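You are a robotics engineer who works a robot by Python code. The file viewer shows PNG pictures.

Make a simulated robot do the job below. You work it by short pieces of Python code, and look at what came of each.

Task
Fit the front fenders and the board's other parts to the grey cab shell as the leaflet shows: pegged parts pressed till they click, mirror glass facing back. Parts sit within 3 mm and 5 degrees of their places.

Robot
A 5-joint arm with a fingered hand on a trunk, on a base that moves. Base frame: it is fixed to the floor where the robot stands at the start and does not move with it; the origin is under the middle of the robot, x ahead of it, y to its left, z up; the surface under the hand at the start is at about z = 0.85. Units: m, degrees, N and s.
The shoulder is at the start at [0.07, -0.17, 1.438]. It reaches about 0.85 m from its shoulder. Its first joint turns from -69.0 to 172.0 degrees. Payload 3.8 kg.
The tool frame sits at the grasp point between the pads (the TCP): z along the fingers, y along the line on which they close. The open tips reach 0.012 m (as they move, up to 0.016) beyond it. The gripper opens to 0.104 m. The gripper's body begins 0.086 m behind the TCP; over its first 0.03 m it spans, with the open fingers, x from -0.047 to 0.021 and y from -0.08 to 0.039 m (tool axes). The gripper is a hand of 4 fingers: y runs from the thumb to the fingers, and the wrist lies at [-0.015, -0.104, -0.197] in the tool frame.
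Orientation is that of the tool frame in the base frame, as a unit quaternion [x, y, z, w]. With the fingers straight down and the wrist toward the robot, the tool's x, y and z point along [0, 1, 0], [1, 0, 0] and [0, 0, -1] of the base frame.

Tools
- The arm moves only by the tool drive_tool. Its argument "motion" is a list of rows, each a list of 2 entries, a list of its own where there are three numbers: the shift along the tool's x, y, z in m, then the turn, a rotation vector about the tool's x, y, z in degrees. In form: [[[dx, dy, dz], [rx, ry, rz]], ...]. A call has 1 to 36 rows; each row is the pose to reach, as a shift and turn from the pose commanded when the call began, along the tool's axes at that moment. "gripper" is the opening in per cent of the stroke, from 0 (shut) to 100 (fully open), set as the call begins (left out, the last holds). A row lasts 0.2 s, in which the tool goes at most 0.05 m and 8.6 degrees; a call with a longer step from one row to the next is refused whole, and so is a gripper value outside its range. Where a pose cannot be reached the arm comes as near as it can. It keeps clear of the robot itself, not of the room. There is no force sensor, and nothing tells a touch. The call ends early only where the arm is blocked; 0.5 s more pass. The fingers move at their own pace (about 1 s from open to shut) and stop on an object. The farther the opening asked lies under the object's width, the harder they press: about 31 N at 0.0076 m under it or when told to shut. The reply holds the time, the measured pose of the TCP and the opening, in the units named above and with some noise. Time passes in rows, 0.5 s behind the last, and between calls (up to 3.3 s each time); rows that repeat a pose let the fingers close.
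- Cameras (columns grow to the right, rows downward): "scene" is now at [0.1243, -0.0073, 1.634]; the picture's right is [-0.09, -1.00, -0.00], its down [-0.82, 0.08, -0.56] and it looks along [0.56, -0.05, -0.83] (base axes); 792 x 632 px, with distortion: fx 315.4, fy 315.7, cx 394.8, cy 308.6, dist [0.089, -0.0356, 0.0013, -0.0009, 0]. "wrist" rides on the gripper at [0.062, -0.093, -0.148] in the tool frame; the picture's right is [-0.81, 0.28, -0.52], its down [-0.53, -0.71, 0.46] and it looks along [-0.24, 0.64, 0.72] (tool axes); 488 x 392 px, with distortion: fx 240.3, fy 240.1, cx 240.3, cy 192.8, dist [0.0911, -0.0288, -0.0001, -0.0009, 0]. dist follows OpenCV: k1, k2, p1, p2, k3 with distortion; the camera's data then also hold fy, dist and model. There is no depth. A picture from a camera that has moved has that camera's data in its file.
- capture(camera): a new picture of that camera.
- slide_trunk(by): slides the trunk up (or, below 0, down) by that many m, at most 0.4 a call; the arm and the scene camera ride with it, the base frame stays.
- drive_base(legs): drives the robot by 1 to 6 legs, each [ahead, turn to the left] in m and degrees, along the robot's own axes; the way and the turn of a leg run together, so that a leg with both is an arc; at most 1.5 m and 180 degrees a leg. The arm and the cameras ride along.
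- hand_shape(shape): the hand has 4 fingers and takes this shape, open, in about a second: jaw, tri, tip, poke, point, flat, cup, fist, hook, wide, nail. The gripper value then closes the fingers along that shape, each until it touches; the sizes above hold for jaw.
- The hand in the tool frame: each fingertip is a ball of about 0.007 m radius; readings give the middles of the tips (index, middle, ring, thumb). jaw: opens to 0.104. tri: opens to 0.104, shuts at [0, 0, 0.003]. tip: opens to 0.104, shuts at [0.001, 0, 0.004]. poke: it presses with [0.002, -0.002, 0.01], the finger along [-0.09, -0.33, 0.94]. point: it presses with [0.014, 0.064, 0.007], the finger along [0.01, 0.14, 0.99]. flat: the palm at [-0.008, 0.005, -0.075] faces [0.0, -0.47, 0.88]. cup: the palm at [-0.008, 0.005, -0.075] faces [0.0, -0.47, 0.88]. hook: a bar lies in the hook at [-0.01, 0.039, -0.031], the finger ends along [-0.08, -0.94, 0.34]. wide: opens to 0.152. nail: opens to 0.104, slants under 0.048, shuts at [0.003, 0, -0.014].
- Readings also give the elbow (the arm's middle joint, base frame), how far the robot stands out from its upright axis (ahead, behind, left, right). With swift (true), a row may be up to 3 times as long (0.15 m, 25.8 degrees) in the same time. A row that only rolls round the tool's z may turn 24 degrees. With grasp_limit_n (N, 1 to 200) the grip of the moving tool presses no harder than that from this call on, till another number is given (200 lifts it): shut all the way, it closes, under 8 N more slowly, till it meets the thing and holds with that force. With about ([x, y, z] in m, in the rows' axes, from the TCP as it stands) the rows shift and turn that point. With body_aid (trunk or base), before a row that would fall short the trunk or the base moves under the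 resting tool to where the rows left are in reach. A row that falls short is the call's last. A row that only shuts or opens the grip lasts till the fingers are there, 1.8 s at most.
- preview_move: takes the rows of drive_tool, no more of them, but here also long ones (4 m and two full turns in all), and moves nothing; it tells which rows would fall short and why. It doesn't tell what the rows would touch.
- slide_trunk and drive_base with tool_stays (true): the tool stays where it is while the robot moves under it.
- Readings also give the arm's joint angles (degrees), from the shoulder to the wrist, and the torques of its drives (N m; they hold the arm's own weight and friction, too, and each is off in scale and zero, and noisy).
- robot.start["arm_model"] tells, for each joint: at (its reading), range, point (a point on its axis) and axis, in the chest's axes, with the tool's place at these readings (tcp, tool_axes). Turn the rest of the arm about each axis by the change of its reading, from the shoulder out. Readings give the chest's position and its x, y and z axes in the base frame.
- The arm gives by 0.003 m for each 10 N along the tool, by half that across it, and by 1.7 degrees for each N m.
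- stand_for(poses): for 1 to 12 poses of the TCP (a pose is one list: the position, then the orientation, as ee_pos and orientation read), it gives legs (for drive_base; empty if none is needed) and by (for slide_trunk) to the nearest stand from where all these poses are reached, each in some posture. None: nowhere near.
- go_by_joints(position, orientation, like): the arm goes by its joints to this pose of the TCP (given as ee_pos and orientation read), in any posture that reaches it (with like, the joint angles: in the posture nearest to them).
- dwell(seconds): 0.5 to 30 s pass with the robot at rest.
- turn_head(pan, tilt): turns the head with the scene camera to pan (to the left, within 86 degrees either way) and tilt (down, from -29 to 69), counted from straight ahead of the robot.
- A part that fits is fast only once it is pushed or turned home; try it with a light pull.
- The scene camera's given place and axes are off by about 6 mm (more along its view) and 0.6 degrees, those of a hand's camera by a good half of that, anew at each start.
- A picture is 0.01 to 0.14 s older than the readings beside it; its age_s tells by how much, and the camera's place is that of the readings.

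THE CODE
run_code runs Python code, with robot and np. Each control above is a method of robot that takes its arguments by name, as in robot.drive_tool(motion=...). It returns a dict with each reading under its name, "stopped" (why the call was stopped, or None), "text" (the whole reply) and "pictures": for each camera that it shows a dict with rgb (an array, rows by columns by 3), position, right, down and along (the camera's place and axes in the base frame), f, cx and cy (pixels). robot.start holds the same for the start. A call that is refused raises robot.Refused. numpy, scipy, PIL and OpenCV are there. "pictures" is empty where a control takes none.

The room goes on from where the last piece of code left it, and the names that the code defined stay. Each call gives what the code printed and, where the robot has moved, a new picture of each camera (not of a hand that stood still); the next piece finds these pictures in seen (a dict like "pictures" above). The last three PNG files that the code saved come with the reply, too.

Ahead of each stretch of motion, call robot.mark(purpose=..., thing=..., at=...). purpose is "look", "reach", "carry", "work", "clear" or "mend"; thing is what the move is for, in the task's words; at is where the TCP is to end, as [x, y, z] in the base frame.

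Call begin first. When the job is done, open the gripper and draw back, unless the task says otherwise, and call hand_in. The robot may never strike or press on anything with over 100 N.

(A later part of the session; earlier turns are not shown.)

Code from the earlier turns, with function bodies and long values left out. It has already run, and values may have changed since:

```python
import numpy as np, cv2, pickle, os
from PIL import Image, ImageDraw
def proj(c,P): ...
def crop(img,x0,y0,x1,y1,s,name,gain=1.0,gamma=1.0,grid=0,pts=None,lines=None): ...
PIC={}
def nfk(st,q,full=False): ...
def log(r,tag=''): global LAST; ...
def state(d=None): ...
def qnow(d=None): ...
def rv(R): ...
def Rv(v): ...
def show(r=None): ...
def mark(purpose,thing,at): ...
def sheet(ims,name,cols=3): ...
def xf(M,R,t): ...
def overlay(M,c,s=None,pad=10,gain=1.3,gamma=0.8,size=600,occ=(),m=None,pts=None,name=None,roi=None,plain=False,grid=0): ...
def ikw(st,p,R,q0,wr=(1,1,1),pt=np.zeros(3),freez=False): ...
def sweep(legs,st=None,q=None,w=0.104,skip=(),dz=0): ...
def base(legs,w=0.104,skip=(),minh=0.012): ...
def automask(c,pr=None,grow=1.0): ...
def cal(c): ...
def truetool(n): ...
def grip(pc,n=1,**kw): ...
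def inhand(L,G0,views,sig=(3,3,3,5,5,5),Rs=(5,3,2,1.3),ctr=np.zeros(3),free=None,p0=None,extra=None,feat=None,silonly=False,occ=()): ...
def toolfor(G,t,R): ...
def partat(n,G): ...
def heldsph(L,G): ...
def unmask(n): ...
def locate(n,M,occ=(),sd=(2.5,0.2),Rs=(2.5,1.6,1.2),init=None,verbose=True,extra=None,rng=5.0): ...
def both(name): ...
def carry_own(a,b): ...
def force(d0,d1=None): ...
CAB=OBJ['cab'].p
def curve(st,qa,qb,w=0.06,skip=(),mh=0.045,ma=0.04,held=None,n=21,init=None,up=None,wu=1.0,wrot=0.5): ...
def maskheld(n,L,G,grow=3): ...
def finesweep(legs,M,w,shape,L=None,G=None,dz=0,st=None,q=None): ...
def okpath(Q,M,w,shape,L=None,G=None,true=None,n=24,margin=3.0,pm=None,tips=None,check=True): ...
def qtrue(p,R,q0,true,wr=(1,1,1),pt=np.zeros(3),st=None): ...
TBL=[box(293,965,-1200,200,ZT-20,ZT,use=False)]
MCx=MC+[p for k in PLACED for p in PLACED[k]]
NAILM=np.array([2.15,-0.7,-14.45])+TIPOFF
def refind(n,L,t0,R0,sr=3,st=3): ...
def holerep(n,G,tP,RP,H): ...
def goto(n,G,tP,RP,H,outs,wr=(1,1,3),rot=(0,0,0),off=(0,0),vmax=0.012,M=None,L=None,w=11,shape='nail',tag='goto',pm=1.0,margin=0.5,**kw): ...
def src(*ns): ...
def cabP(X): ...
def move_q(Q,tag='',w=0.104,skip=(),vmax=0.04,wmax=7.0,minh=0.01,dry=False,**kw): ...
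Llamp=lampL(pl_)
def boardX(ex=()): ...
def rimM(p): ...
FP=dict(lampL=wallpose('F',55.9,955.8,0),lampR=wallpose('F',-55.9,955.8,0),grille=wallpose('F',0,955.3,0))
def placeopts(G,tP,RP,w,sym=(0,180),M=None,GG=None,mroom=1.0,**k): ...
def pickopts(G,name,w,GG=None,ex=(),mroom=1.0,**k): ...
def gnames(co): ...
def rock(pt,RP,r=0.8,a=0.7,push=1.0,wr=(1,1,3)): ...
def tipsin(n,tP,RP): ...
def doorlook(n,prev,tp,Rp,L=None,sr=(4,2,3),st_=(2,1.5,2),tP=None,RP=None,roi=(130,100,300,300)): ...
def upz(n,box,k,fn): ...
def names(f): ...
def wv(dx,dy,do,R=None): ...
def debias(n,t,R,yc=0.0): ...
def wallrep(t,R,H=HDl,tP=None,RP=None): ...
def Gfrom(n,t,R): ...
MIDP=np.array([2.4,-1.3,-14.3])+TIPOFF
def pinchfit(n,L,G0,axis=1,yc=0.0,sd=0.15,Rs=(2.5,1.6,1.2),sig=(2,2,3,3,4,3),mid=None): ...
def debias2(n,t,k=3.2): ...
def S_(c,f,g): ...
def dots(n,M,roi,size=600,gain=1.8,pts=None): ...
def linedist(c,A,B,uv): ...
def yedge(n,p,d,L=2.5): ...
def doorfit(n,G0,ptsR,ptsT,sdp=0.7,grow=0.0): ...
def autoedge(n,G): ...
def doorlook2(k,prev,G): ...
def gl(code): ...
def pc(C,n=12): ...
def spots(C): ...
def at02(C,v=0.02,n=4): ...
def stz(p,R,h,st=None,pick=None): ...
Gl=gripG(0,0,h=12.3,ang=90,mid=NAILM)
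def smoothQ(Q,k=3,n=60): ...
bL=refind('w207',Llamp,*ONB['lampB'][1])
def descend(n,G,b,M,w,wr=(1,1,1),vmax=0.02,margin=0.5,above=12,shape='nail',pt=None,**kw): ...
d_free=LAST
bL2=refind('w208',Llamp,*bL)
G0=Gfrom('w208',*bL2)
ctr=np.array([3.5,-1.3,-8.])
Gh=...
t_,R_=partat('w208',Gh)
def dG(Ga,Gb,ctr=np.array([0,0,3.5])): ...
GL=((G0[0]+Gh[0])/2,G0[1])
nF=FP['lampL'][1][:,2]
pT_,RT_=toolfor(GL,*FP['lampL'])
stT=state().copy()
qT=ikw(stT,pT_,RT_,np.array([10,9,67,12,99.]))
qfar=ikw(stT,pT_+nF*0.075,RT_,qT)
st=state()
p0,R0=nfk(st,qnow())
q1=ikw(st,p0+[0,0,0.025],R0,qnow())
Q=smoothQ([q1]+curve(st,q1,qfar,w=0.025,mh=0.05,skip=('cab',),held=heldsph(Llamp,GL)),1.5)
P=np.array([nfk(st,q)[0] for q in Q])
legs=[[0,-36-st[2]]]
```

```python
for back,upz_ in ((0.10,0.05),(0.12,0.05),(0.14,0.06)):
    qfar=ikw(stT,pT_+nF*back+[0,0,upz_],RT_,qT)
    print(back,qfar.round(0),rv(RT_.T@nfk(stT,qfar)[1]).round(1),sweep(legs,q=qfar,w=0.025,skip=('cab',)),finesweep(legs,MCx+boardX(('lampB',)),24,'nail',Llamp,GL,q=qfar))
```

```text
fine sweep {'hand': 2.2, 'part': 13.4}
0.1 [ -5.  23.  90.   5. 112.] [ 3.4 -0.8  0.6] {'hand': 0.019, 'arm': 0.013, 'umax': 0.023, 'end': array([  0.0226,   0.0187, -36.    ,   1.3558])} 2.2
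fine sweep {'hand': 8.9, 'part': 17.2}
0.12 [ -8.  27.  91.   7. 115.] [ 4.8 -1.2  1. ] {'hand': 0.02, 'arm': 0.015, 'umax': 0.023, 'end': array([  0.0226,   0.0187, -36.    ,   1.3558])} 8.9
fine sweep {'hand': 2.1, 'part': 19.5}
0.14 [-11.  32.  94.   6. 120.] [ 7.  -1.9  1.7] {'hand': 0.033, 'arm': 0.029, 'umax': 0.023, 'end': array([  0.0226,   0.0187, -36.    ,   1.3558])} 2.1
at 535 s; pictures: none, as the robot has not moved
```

```python
for off in ((-0.08,0.04,0.06),(-0.09,0.06,0.07),(-0.07,0.07,0.07),(-0.10,0.04,0.08)):
    qfar=ikw(stT,pT_+np.array(off),RT_,qT)
    print(off,qfar.round(0),rv(RT_.T@nfk(stT,qfar)[1]).round(1),sweep(legs,q=qfar,w=0.025,skip=('cab',)),finesweep(legs,MCx+boardX(('lampB',)),24,'nail',Llamp,GL,q=qfar))
```

```text
fine sweep {'hand': 9.3, 'part': 26.3}
(-0.08, 0.04, 0.06) [ -7.  18.  96.   1. 106.] [ 3.4 -0.6  0.5] {'hand': 0.028, 'arm': 0.023, 'umax': 0.023, 'end': array([  0.0226,   0.0187, -36.    ,   1.3558])} 9.3
fine sweep {'hand': 27.3, 'part': 48.2}
(-0.09, 0.06, 0.07) [-10.  18. 102.  -2. 107.] [ 4.5 -0.8  0.7] {'hand': 0.039, 'arm': 0.038, 'umax': 0.023, 'end': array([  0.0226,   0.0187, -36.    ,   1.3558])} 27.3
fine sweep {'hand': 28.1, 'part': 46.3}
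(-0.07, 0.07, 0.07) [ -8.  13. 101.  -2. 102.] [ 3.4 -0.5  0.4] {'hand': 0.037, 'arm': 0.038, 'umax': 0.023, 'end': array([  0.0226,   0.0187, -36.    ,   1.3558])} 28.1
fine sweep {'hand': 13.6, 'part': 36.1}
(-0.1, 0.04, 0.08) [-10.  23. 102.  -2. 112.] [ 5.1 -1.3  1.1] {'hand': 0.05, 'arm': 0.046, 'umax': 0.023, 'end': array([  0.0226,   0.0187, -36.    ,   1.3558])} 13.6
at 535 s; pictures: none, as the robot has not moved
```

```python
qfar=ikw(stT,pT_+np.array((-0.07,0.07,0.07)),RT_,qT)
Q=smoothQ([q1]+curve(st,q1,qfar,w=0.025,mh=0.035,skip=('cab',),held=heldsph(Llamp,GL)),1.5)
P=np.array([nfk(st,q)[0] for q in Q]); print((P[::6]*1000).round(0))
okpath(Q,boardX(('lampB',))+MCx,24,'nail',Llamp,GL,true=truetool('w208'),pm=-2,margin=2)
mark('carry','headlamp',pT_)
r=move_q(Q,'lamp up',w=0.025,skip=('parts','table')); assert not r['stopped'] and r['gripper_width']>0.02
r=base([[0,-36-state()[2]]],w=0.025,skip=('cab',))
w_,s_=both('209'); show()
locate('w209',MCx)
sheet([overlay(MCx,'w209',size=900,gain=1.5,roi=(0,0,488,392))],'/workdir/a.png',1)
```

```text
[[ 688.   18.  862.]
 [ 701.   53.  935.]
 [ 703.   90. 1002.]
 [ 694.  109. 1025.]
 [ 682.  116. 1014.]
 [ 669.  119.  997.]
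 [ 655.  124.  991.]
 [ 643.  135. 1005.]
 [ 629.  145. 1023.]
 [ 611.  148. 1026.]]
room {'index': (4.7, 0.0), 'middle': (16.2, 0.0), 'ring': (20.2, 0.0), 'thumb': (3.3, 0.0), 'part': (0.8, 0.0)} qm 36.3
[17] rows {'hand': 0.222, 'at': 0.14, 'arm': 0.038, 'self': 0.047, 'qm': 36.3} every row is in reach
t 539.2 stop None | st [ 0.0229  0.0189 32.2716  1.3557] q [ -8.8  13.5 101.1  -2.2 102.3] 
  tcp [0.5957 0.1445 1.0195] y [ 0.9466 -0.3222  0.0112] z [ 0.3224  0.9465 -0.0149] w 0.0229 nail
{'hand': 0.036, 'arm': 0.037, 'umax': 0.023, 'end': array([  0.0229,   0.0189, -36.    ,   1.3557])}
base None [  0.0223   0.0187 -36.8322   1.3557]
t 542.4 stop None | st [  0.0223   0.0187 -36.8322   1.3557] q [ -9.   13.6 101.3  -2.3 102.3] 
  tcp [ 0.345  -0.471   1.0195] y [ 0.0397 -0.9991  0.0145] z [ 0.9991  0.0395 -0.0155] w 0.0229 nail
w209 n 1149 mad 0.23 true-cam [-0.1  4.  -5.3] [-0.08 -0.   -0.42] true-ee [-1.3  4.1 -5.3] true-fk [-0.1  4.  -5.3]
at 542 s; pictures: scene, wrist, a.png
```

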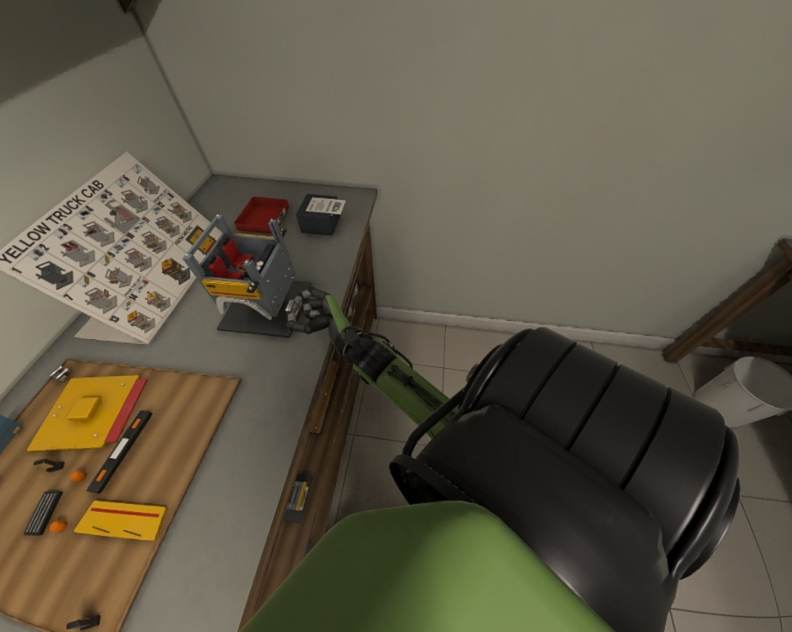

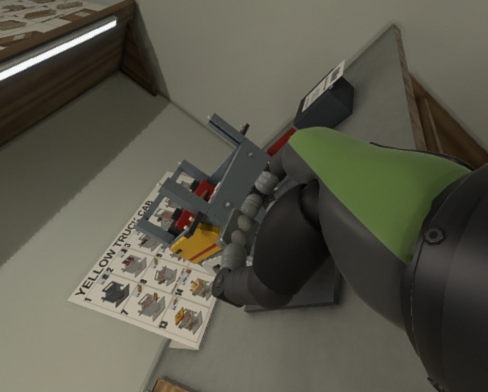

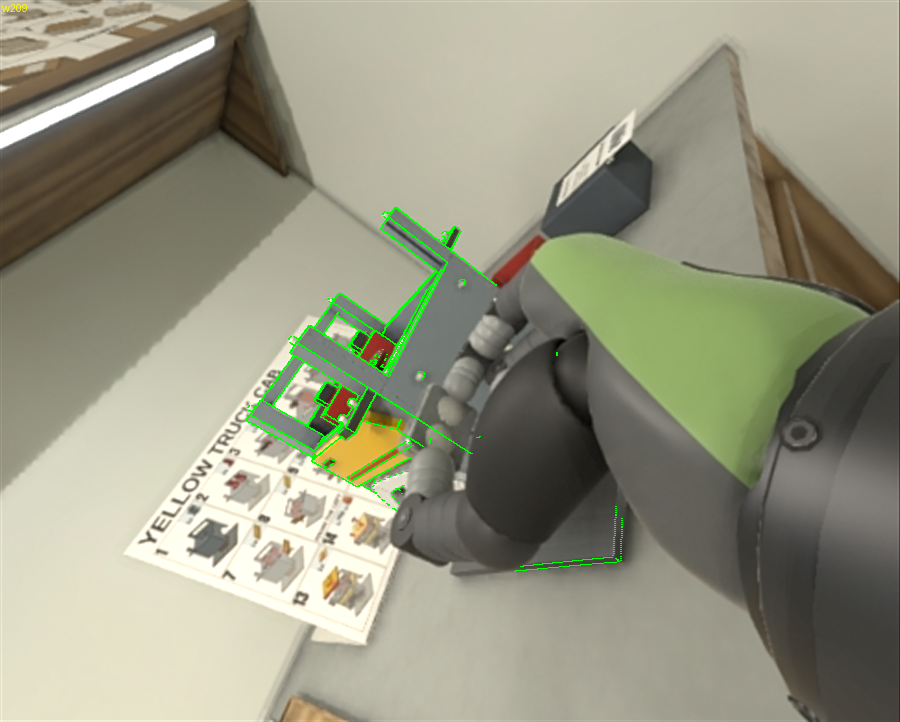

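```python
Hl=np.array([[-8.5,0],[8.5,0]]); tP,RP=FP['lampL']
goto('w209',GL,tP,RP,Hl,[42,20],vmax=0.03,M=MCx+TBL,L=Llamp,w=23,margin=2)
w_,s_=both('210'); 
maskheld('w210',Llamp,GL,grow=5)
locate('w210',MCx,init=carry_own('w209','w210'),rng=3)
t_,R_=partat('w210',GL); holerep('w210',GL,tP,RP,Hl)
unmask('w210')
sheet([overlay(MCx+xf(Llamp,R_,t_),'w210',size=800,gain=1.8,roi=(150,140,290,280)),crop(PIC['w210'],150,140,290,280,800/140,None,1.8,0.7)],'/workdir/a.png',2)
locate('s210',MCx,rng=4)
uv=proj(cal('s210'),tP[None]/1000)[0].round()
sheet([overlay(MCx+xf(Llamp,R_,t_),'s210',size=700,gain=1.5,roi=(uv[0]-30,uv[1]-40,uv[0]+40,uv[1]+30)),crop(PIC['s210'],uv[0]-30,uv[1]-40,uv[0]+40,uv[1]+30,10,None,1.5,0.8)],'/workdir/b.png',2)
```

```text
left over (part axes) [ 0.1 -1.3  0. ]
room {'index': (19.0, 1.0), 'thumb': (19.4, 1.0), 'part': (15.5, 1.0)} qm 32.8
[6] rows {'hand': 0.321, 'at': 0.99, 'arm': 0.07, 'self': 0.032, 'qm': 32.8} every row is in reach
t 544.6 stop None | st [  0.0227   0.0188 -36.8141   1.3557] q [ 8.4  9.8 69.6 12.4 98.7] 
  tcp [ 0.4045 -0.5391  0.9582] y [-0.0203 -0.9996  0.0194] z [ 0.9998 -0.0204 -0.0042] w 0.0225 nail
w210 n 1699 mad 0.29 true-cam [-1.4  3.8 -6.1] [ 0.04  0.14 -0.46] true-ee [-1.6  3.6 -5. ] true-fk [-1.4  3.8 -6.1]
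w210 holes off their pegs (x,y,out): [[-1.7, 1.6, 21.3], [-1.7, 1.5, 21.7]] deg [-0.2 -1.3 -0.3]
s210 n 1256 mad 0.28 true-cam [2.8 6.1 0.9] [-0.03  0.14 -0.37] true-ee [-314.9  370.4  435.6] true-fk [-314.7  370.6  434.4]
at 545 s; pictures: scene, wrist, a.png, b.png
```

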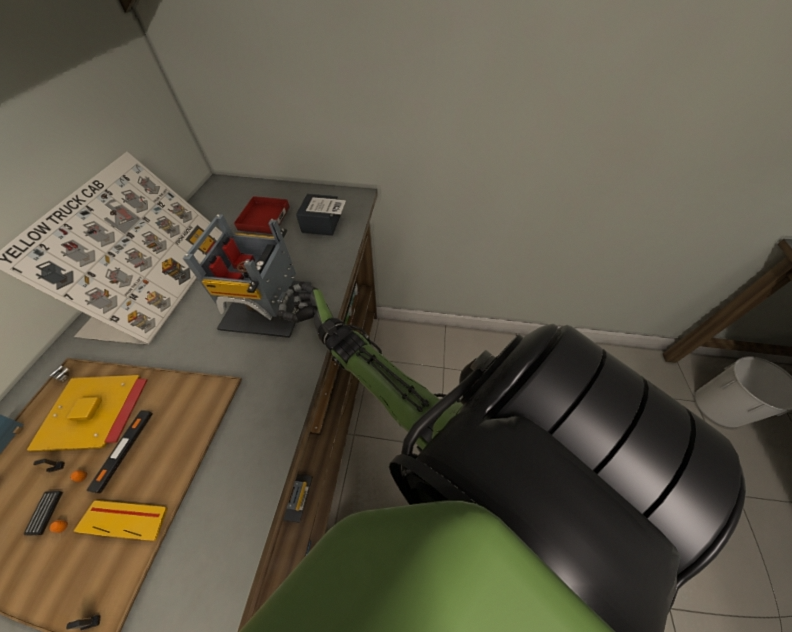

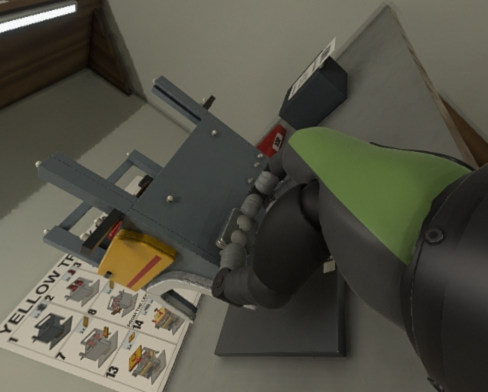

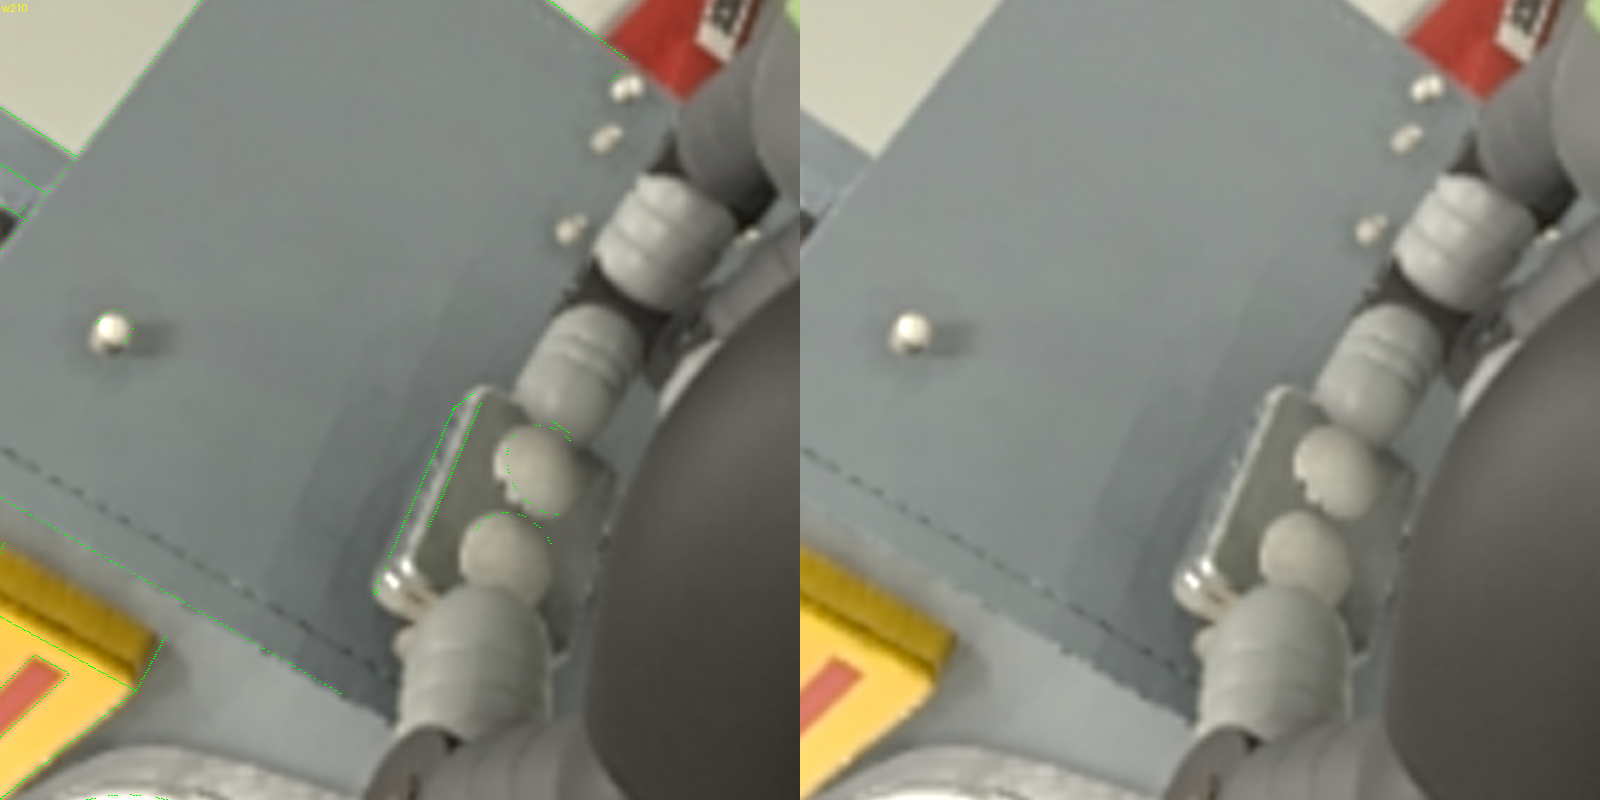

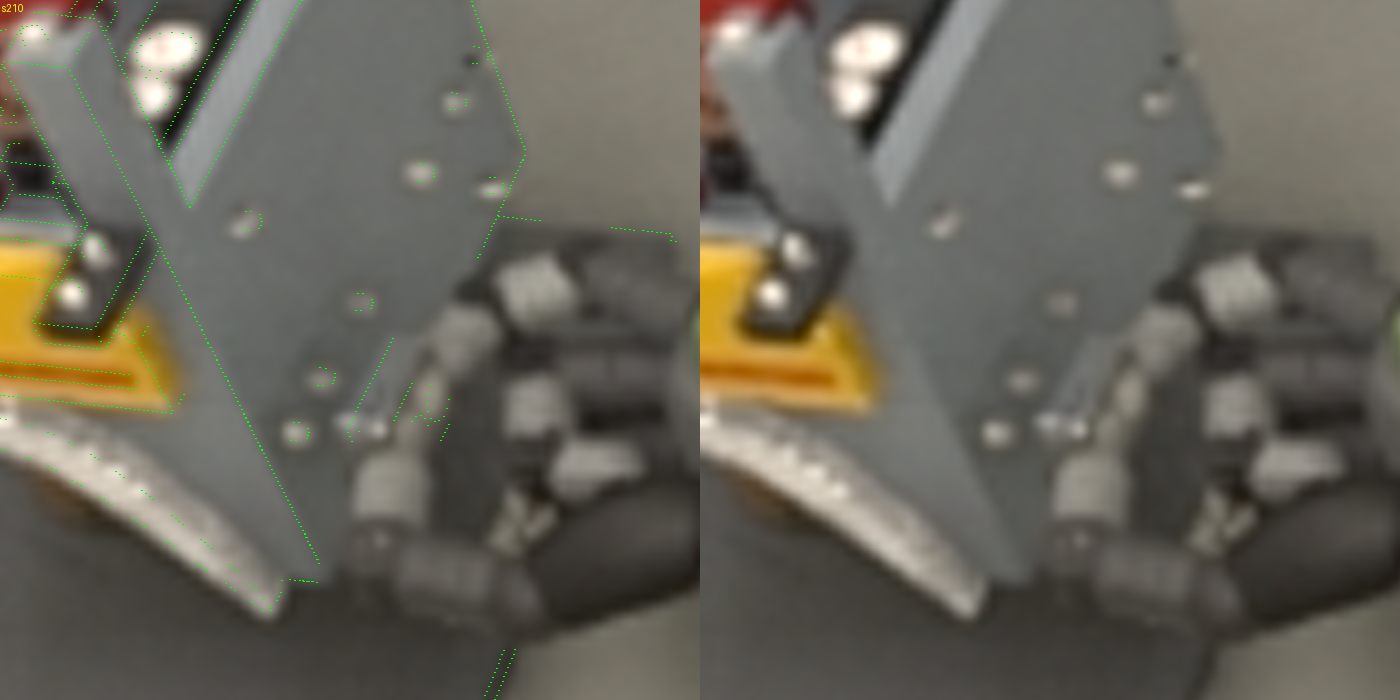

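```python
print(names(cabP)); print(CAB)
def fpeg(y,z,out): return cabP([-out,y,z])
try: print(fpeg(0,955,0))
except Exception as ex_: print(ex_)
PEGF={'lampL':[(64.4,955.8),(47.4,955.8)],'lampR':[(-47.4,955.8),(-64.4,955.8)],'grille':[(22.3,955.3),(-22.3,955.3)],'bumper':[(49.9,921.8),(-49.9,921.8)],'panel':[(47.6,1011.3),(-48.6,1011.3)]}
RF=FP['grille'][1]; OF=FP['grille'][0]-[0,0,955.3]
def FW(y,z,out=0): return OF+RF@np.array([-y,z,out],float)
def pegim(n,y,z,size=300,r=7,gain=1.6):
    c=cal(n); a=np.radians(np.arange(0,361,20)); uv=proj(c,FW(y,z,2.6)[None]/1000)[0]
    L=[(proj(c,np.array([FW(y+2.15*np.cos(t),z+2.15*np.sin(t),o) for t in a])/1000),col) for o,col in ((0,(0,120,255)),(5.3,(0,255,0)))]
    im=crop(c,uv[0]-r,uv[1]-r,uv[0]+r,uv[1]+r,size/2/r,None,gain,0.8,lines=L); ImageDraw.Draw(im).text((2,2),'%s %.1f %.1f'%(n,y,z),fill=(255,255,0)); return im
print(FW(55.9,955.8),FP['lampL'][0])
sheet([pegim('w210',y,z) for y,z in [(64.4,955.8),(-22.3,955.3),(-47.4,955.8),(-64.4,955.8),(47.6,1011.3),(-48.6,1011.3)]]+[pegim('s210',y,z,r=5) for y,z in [(64.4,955.8),(47.4,955.8),(22.3,955.3),(-22.3,955.3),(-47.4,955.8),(-49.9,921.8)]],'/workdir/a.png',6)
G2=inhand(Llamp,GL,['w210'],sig=(2,0.7,2,3,10,4),Rs=(2.5,1.6,1.2),ctr=ctr,extra=lambda G:np.array([((G[1].T@(MIDP-G[0]))[0]-0.5)/0.3])); print(G2[0].round(1),rv(G2[1]@Gl[1].T).round(1)); holerep('w210',G2,tP,RP,Hl)
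t_,R_=partat('w210',G2)
sheet([overlay(xf(Llamp,R_,t_),'w210',size=600,gain=1.8,roi=(208,198,268,258)),crop(PIC['w208'],208,198,268,258,10,None,1.6,0.8),crop(PIC['w210'],208,198,268,258,10,None,1.8,0.8)],'/workdir/b.png',3)
```

```text
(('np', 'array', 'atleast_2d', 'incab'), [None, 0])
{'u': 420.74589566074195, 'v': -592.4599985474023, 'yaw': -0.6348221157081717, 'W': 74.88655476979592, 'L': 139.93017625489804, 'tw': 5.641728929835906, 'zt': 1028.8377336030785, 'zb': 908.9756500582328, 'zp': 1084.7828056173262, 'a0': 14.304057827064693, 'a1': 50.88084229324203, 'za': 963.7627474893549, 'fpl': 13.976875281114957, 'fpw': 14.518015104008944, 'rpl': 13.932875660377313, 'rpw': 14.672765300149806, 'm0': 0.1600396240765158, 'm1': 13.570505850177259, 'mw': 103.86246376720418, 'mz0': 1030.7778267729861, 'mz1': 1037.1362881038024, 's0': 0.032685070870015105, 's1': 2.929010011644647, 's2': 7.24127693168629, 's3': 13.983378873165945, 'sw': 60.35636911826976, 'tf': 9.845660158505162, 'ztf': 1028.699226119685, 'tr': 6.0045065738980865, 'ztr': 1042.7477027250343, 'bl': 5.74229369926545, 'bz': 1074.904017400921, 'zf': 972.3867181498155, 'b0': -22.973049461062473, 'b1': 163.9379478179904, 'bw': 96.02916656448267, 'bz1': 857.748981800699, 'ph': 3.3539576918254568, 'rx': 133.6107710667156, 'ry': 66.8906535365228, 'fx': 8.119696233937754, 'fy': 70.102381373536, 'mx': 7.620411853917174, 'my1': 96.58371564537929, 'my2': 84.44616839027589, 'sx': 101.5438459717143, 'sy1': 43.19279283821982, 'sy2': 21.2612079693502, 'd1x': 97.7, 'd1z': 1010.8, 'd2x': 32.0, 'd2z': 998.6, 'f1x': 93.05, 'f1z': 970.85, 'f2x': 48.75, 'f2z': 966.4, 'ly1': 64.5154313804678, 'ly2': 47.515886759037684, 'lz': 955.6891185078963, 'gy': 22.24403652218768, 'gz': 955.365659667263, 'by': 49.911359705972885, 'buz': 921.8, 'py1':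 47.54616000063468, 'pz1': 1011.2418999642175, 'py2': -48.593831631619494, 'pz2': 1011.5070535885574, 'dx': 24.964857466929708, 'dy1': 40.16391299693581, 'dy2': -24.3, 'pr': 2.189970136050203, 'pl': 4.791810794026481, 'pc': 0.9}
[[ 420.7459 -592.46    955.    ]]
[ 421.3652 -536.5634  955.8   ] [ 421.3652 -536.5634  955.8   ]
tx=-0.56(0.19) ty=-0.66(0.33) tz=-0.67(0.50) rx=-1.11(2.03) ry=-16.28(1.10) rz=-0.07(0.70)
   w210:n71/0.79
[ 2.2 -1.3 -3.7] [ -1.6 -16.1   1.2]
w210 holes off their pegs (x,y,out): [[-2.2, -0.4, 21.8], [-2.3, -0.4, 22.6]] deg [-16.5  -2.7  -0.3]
at 545 s; pictures: a.png, b.png
```

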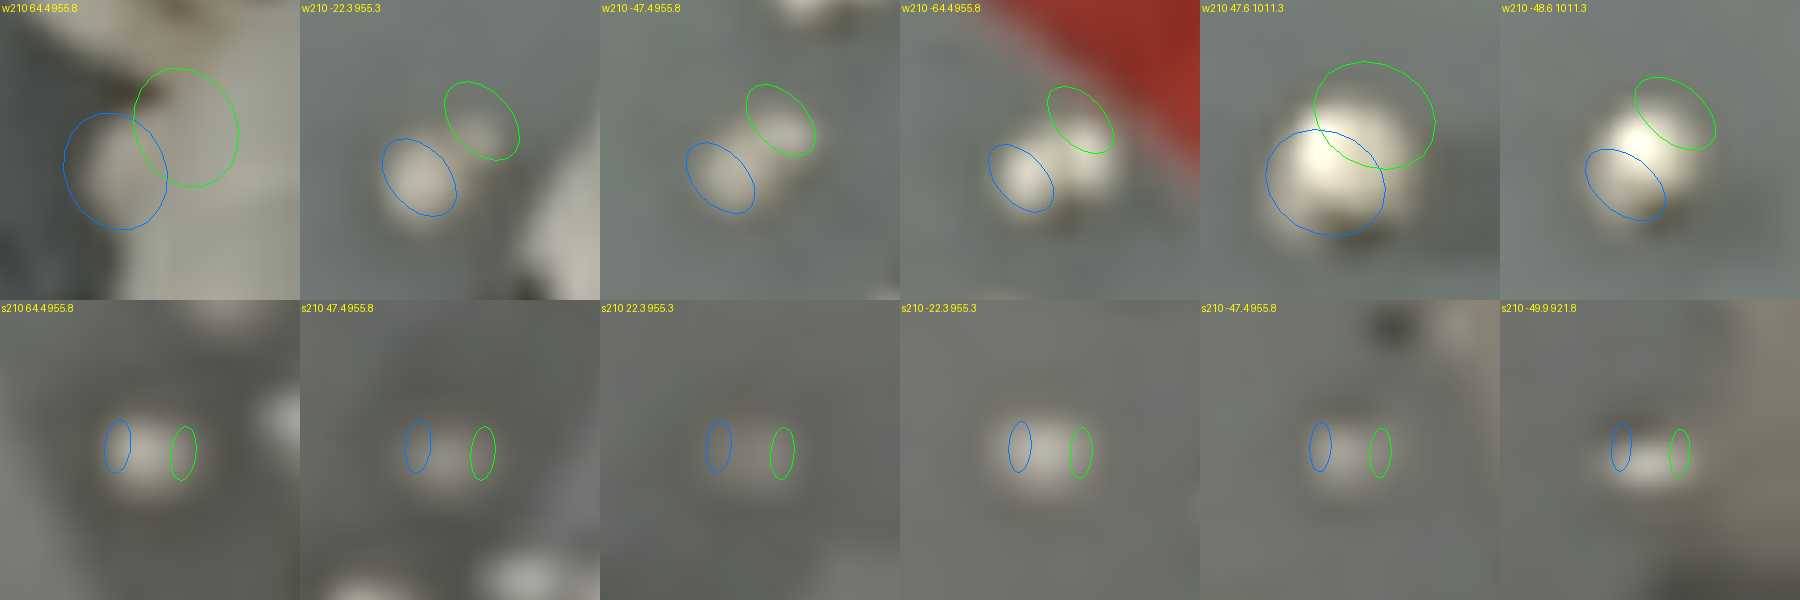

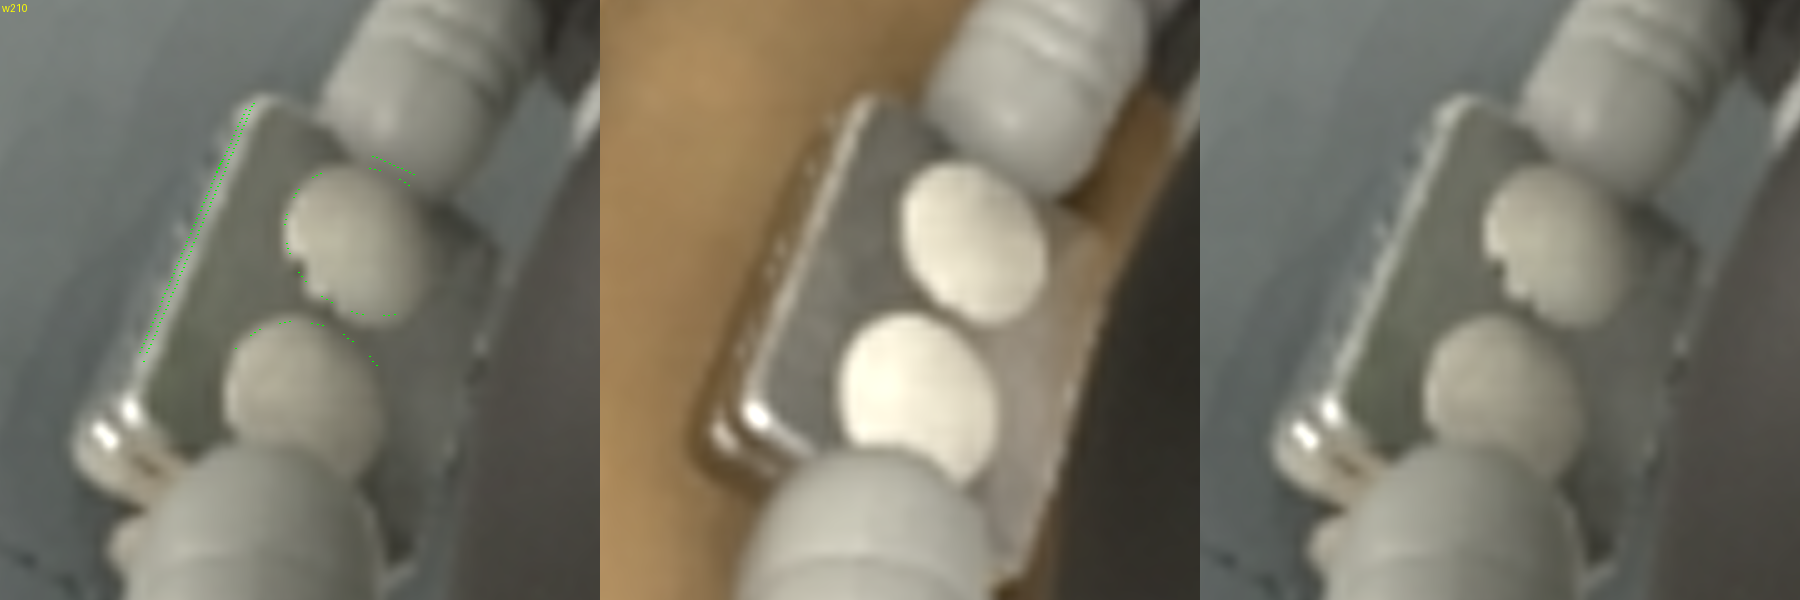

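```python
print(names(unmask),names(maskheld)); src('automask'); src('measure')
print(PIC['w210']['mask'].shape,PIC['w210']['mask'].dtype)
m_=PIC['w210']['mask']; im=PIC['w210']['rgb'].copy(); im[m_>0]=im[m_>0]*0.5+[100,0,0]; crop(im,190,170,290,280,7,'/workdir/a.png',1.5,0.8,grid=10)
```

```text
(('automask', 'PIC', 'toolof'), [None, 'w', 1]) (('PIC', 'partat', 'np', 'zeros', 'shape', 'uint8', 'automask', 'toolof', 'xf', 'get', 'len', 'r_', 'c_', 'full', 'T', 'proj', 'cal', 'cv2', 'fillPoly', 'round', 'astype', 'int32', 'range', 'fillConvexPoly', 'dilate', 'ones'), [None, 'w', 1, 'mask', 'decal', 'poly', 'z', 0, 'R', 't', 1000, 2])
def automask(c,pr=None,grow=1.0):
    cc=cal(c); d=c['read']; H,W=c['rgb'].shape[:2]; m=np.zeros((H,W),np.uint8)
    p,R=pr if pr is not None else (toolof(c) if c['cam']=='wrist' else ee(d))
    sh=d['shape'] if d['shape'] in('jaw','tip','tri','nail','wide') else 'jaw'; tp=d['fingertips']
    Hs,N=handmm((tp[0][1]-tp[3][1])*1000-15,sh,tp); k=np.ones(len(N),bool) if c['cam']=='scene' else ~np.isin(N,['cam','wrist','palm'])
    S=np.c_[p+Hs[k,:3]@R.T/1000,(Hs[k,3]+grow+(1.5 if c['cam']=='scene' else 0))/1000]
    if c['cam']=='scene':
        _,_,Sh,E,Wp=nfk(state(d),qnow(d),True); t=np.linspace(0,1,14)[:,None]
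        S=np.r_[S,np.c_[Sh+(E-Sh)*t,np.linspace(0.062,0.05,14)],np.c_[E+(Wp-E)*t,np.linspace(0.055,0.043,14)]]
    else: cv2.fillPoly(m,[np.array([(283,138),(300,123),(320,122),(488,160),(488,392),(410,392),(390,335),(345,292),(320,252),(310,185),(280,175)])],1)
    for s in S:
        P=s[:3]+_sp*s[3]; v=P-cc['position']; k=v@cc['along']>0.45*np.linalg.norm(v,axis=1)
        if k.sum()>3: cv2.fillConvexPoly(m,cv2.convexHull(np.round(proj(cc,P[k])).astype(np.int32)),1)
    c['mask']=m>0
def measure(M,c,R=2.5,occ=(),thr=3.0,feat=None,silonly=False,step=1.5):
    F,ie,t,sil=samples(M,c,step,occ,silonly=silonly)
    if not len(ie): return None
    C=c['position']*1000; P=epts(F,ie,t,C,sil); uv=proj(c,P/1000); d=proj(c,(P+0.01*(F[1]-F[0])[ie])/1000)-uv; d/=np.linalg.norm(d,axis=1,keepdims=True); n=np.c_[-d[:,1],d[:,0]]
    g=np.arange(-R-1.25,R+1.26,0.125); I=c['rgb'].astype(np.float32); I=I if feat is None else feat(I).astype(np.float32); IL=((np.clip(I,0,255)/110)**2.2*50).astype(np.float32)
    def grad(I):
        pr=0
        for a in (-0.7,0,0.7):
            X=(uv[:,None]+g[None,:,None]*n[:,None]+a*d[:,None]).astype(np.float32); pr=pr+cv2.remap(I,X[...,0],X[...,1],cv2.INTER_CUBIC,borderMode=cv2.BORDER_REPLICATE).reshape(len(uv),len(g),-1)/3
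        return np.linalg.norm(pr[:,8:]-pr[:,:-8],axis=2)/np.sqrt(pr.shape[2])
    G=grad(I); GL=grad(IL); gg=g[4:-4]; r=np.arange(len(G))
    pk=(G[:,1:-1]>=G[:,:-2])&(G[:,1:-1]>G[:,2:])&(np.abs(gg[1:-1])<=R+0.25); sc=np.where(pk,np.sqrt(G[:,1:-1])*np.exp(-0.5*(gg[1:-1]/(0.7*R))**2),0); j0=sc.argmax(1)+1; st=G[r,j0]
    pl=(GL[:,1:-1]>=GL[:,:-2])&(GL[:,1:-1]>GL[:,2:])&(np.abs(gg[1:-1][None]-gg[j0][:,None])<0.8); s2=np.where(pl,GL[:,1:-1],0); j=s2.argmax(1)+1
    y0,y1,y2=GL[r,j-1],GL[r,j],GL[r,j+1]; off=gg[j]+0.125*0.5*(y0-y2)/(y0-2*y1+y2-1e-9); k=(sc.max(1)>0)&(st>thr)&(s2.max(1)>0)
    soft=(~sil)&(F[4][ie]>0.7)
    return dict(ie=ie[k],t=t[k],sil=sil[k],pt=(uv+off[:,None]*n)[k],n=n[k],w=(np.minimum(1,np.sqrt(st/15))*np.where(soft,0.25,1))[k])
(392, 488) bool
at 545 s; pictures: a.png
```

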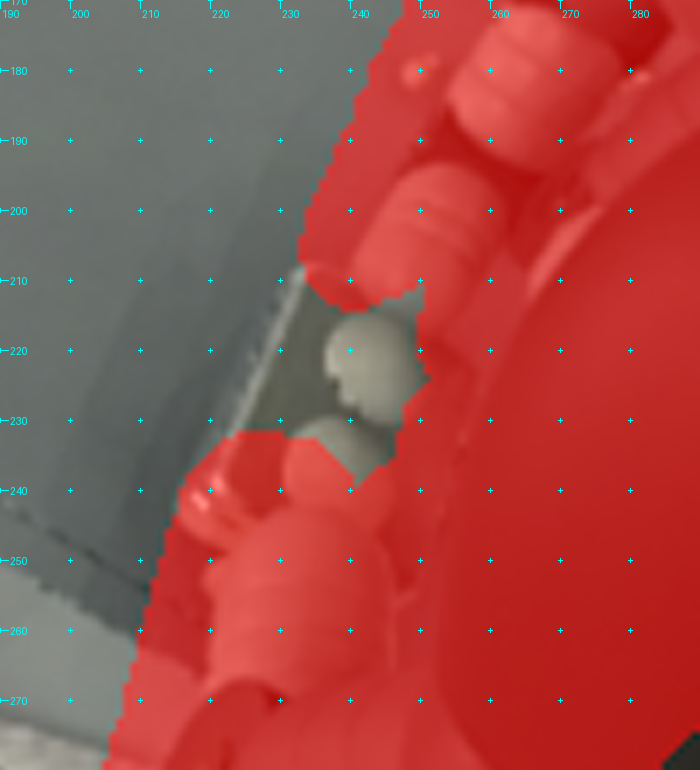

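```python
def unmask(n,grow=0.0):
    automask(PIC[n],truetool('w'+n[1:]),grow)
def maskheld(n,L,G,grow=3):
    c=PIC[n]; unmask(n,1.0); t,R=partat(n,G); m=np.zeros(c['mask'].shape,np.uint8)
    for p in xf(L,R,t):
        uv=proj(cal(n),np.r_[p['A'],p['B']]/1000); cv2.fillConvexPoly(m,cv2.convexHull(np.round(uv).astype(np.int32)),1)
    m=cv2.dilate(m,np.ones((2*abs(grow)+1,)*2,np.uint8)); c['mask']=c['mask']|(m>0)
ims=[]
for n in ('w208','w210'):
    unmask(n,-0.5)
    G2=inhand(Llamp,GL,[n],sig=(2,0.7,2,3,6,3),Rs=(2.5,1.6,1.2),ctr=ctr,extra=lambda G:np.array([((G[1].T@(MIDP-G[0]))[0]-0.5)/0.15])); print(G2[0].round(1),rv(G2[1]@Gl[1].T).round(1))
    t_,R_=partat(n,G2); ims.append(overlay(xf(Llamp,R_,t_),n,size=600,gain=1.8,roi=(208,198,268,258)))
holerep('w210',G2,tP,RP,Hl)
m_=PIC['w210']['mask']; im=PIC['w210']['rgb'].copy(); im[m_>0]=im[m_>0]*0.5+[100,0,0]; ims.append(crop(im,208,198,268,258,10,None,1.5,0.8,grid=10))
sheet(ims,'/workdir/a.png',3)
```

```text
tx=0.70(0.12) ty=-0.96(0.15) tz=-1.41(0.24) rx=0.66(0.76) ry=-0.04(0.84) rz=0.22(0.48)
   w208:n158/0.46
[ 4.8 -1.7 -4.4] [0.4 0.1 1.6]
tx=-0.08(0.13) ty=-0.64(0.19) tz=-0.09(0.31) rx=-2.09(1.13) ry=-5.66(1.07) rz=4.84(0.46)
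   w210:n141/0.58
[ 3.5 -1.2 -3.1] [-2.4 -5.5  6.2]
w210 holes off their pegs (x,y,out): [[-2.1, 1.7, 21.0], [-2.2, 0.2, 22.1]] deg [-5.8 -3.5 -5.1]
at 545 s; pictures: a.png
```

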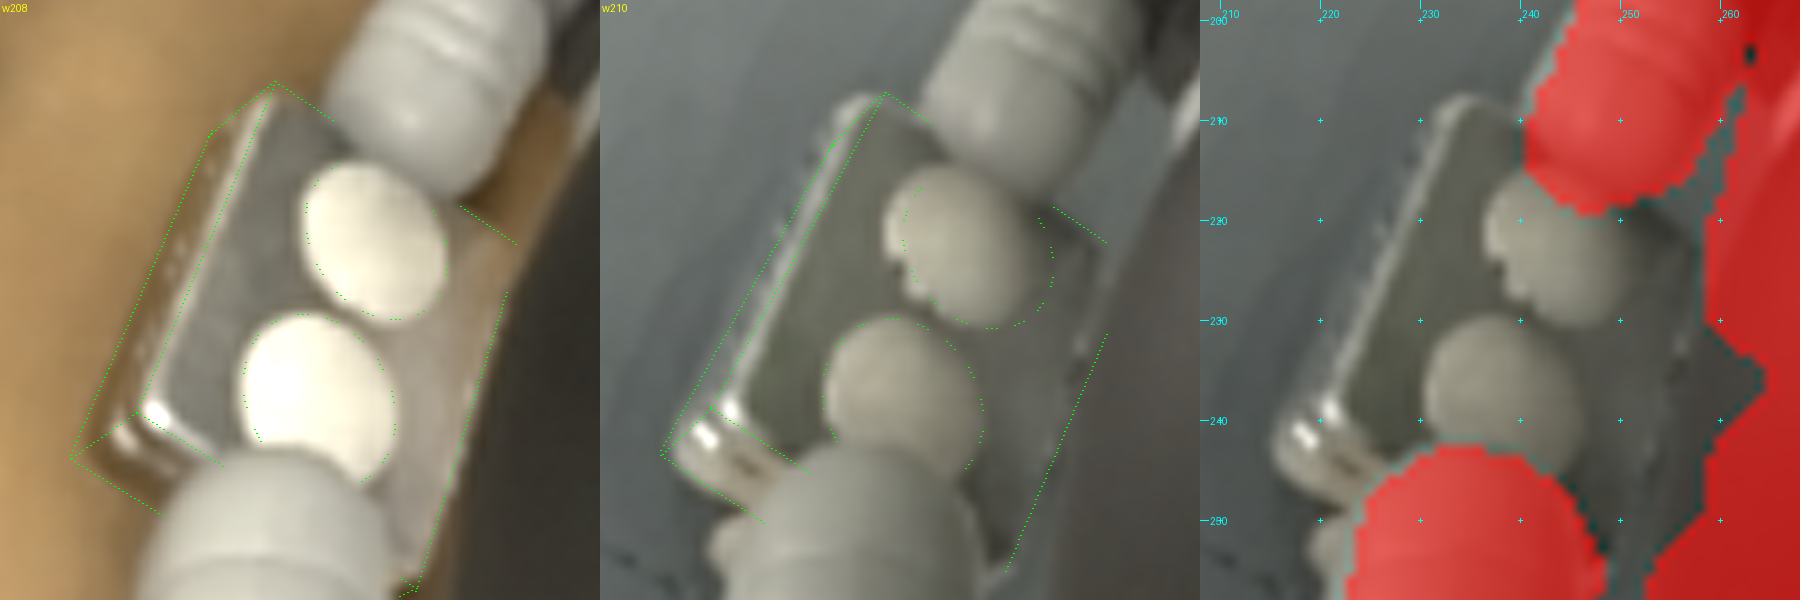

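```python
MIDP=np.array([4.1,-0.3,-13.8])
GL=(np.array([4.35,-0.2,-1.1]),G0[1])
maskheld('w210',Llamp,GL,grow=4); locate('w210',MCx,init=PIC['w210']['own'],rng=0); holerep('w210',GL,tP,RP,Hl)
goto('w210',GL,tP,RP,Hl,[13,7.5],vmax=0.012,M=MCx+TBL,L=Llamp,w=23,margin=1)
def look(k,prev,L,G,M=None,rng=2,grow=4):
    w_,s_=both(k); n='w'+k; PIC[n]['own']=carry_own(prev,n); maskheld(n,L,G,grow=grow); locate(n,MCx if M is None else M,init=carry_own(prev,n),rng=rng); unmask(n,-0.5); return n
n_=look('211','w210',Llamp,GL); holerep(n_,GL,tP,RP,Hl); t_,R_=partat(n_,GL)
uv=proj(cal('s210'),tP[None]/1000)[0].round(); locate('s211',MCx,rng=3,init=PIC['s210']['own'])
sheet([overlay(xf(Llamp,R_,t_),n_,size=600,gain=1.8,roi=(208,198,268,258)),crop(PIC['w210'],208,198,268,258,10,None,1.8,0.8),overlay(xf(Llamp,R_,t_),'s211',size=600,gain=1.6,roi=(uv[0]-12,uv[1]-15,uv[0]+18,uv[1]+15))],'/workdir/a.png',3)
```

```text
w210 n 1700 mad 0.29 true-cam [-1.4  3.8 -6.1] [ 0.04  0.14 -0.47] true-ee [-1.6  3.6 -5. ] true-fk [-1.4  3.8 -6.1]
w210 holes off their pegs (x,y,out): [[-1.1, 1.8, 19.3], [-1.2, 1.7, 19.7]] deg [-0.2 -1.3 -0.3]
left over (part axes) [ 0.1 -1.4  0. ]
room {'index': (9.0, 1.0), 'middle': (22.0, 1.0), 'thumb': (10.1, 1.0), 'part': (4.8, 1.0)} qm 31.7
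[2] rows {'hand': 0.31, 'at': 0.99, 'arm': 0.07, 'self': 0.029, 'qm': 31.7} every row is in reach
t 545.3 stop None | st [  0.023    0.0187 -36.8141   1.3557] q [10.7  8.8 65.7 14.7 97.7] 
  tcp [ 0.4166 -0.5419  0.9568] y [-0.0221 -0.9994  0.0254] z [ 0.9997 -0.0219  0.0078] w 0.0225 nail
w211 n 1703 mad 0.26 true-cam [-1.   3.3 -5.1] [-0.09  0.13 -0.46] true-ee [-1.7  3.6 -5. ] true-fk [-1.   3.3 -5.1]
w211 holes off their pegs (x,y,out): [[1.5, 0.3, 7.3], [1.5, 0.3, 7.7]] deg [ 0.5 -1.4  0.2]
s211 n 1234 mad 0.27 true-cam [3.  6.8 1.1] [-0.05  0.15 -0.43] true-ee [-326.4  373.8  437.2] true-fk [-325.8  373.6  437.1]
at 545 s; pictures: scene, wrist, a.png
```

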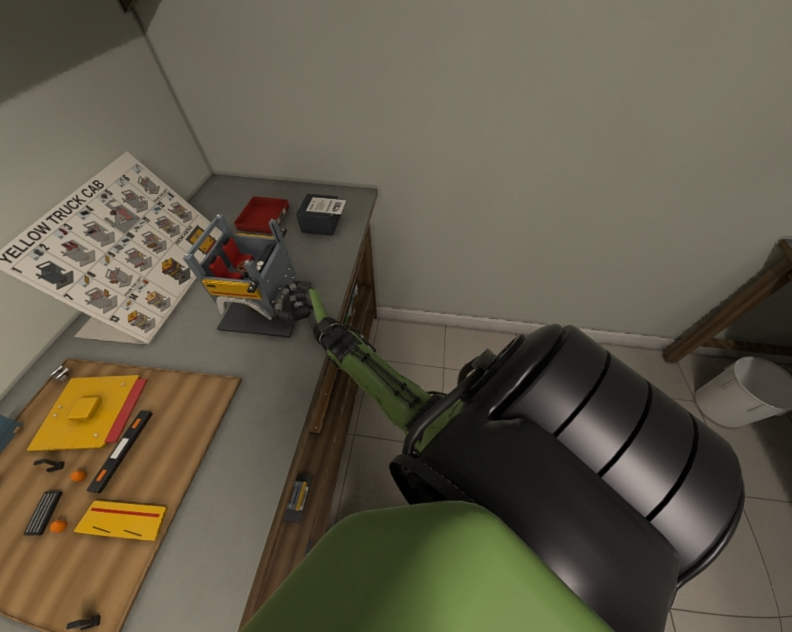

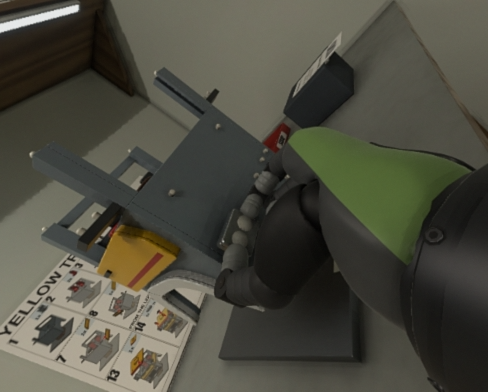

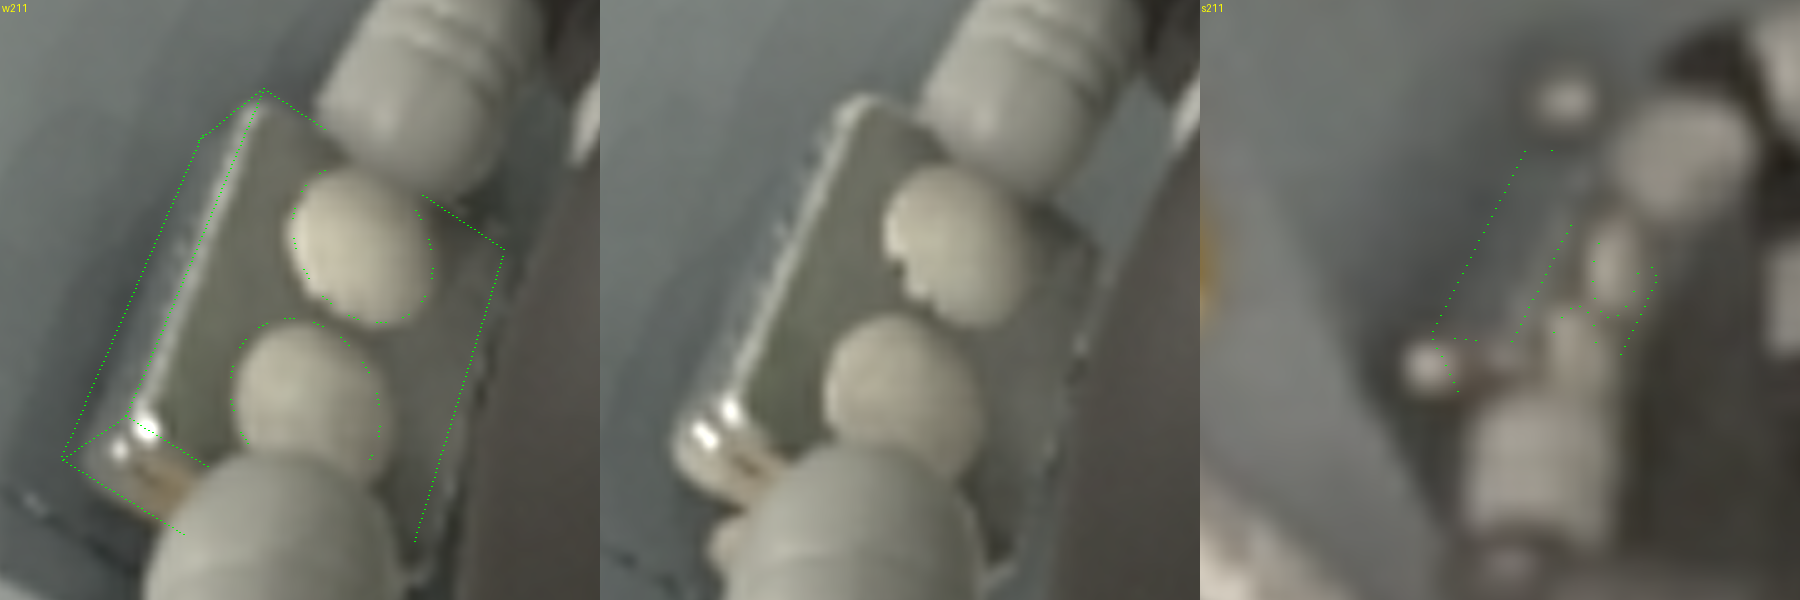

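```python
def Gmod(G,d=(0,0,0),r=(0,0,0),ctr=np.array([4.1,-0.3,-8.])):
    dR=Rv(np.array(r,float)); return dR@(G[0]-ctr)+ctr+np.array(d,float),dR@G[1]
def lensfit(n,G,sig=(2,0.01,2,0.01,0.01,4)):
    unmask(n,-0.5); G2=inhand(Llamp[1:],G,[n],sig=sig,Rs=(1.8,1.3,1.0),ctr=np.array([4.1,-0.3,-8.])); print(G2[0].round(2),rv(G2[1]@Gl[1].T).round(1)); return G2
print(LAST['fingertips'],PIC['w210']['read']['fingertips'])
Ga=lensfit('w208',G0); Gb=lensfit('w210',GL); Gc=lensfit('w211',Gmod(GL,(-0.75,0,0),(0,0,-2.9)))
Gc2=lensfit('w211',Gmod(GL,(-0.75,0,0),(0,0,2.9)))
holerep('w211',Gc,tP,RP,Hl)
sheet([overlay(xf(Llamp,*partat(n,G)[::-1]),n,size=600,gain=1.8,roi=(208,198,268,258)) for n,G in (('w208',Ga),('w210',Gb),('w211',Gc))],'/workdir/a.png',3)
```

```text
[[0.0021, 0.0193, -0.0126], [-0.0094, -0.0011, -0.0576], [-0.0247, -0.0043, -0.0656], [0.001, -0.0199, -0.0147]] [[0.0016, 0.0175, -0.0129], [-0.0094, -0.0011, -0.0576], [-0.0247, -0.0043, -0.0656], [0.0024, -0.0212, -0.0148]]
tx=0.16(0.12) ty=-0.00(0.01) tz=0.05(0.18) rx=-0.00(0.01) ry=-0.00(0.01) rz=-0.72(0.80)
   w208:n26/0.11
[ 3.92 -0.16 -2.15] [-0.3  0.2  0.6]
tx=0.10(0.15) ty=-0.00(0.01) tz=0.31(0.26) rx=0.00(0.01) ry=-0.00(0.01) rz=-0.28(1.16)
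   w210:n23/0.24
[ 4.45 -0.2  -0.79] [-0.3  0.2  1.1]
tx=0.24(0.15) ty=-0.00(0.01) tz=0.22(0.23) rx=-0.00(0.01) ry=-0.00(0.01) rz=-0.63(1.03)
   w211:n24/0.20
[ 3.84 -0.21 -0.88] [-0.3  0.2 -2.2]
tx=0.17(0.15) ty=-0.00(0.01) tz=0.35(0.23) rx=-0.00(0.01) ry=-0.00(0.01) rz=-5.71(1.07)
   w211:n25/0.23
[ 3.78 -0.14 -0.75] [-0.3  0.2 -1.5]
w211 holes off their pegs (x,y,out): [[1.5, -0.8, 7.1], [1.5, 0.4, 7.5]] deg [ 0.4 -1.4  3.8]
at 545 s; pictures: a.png
```

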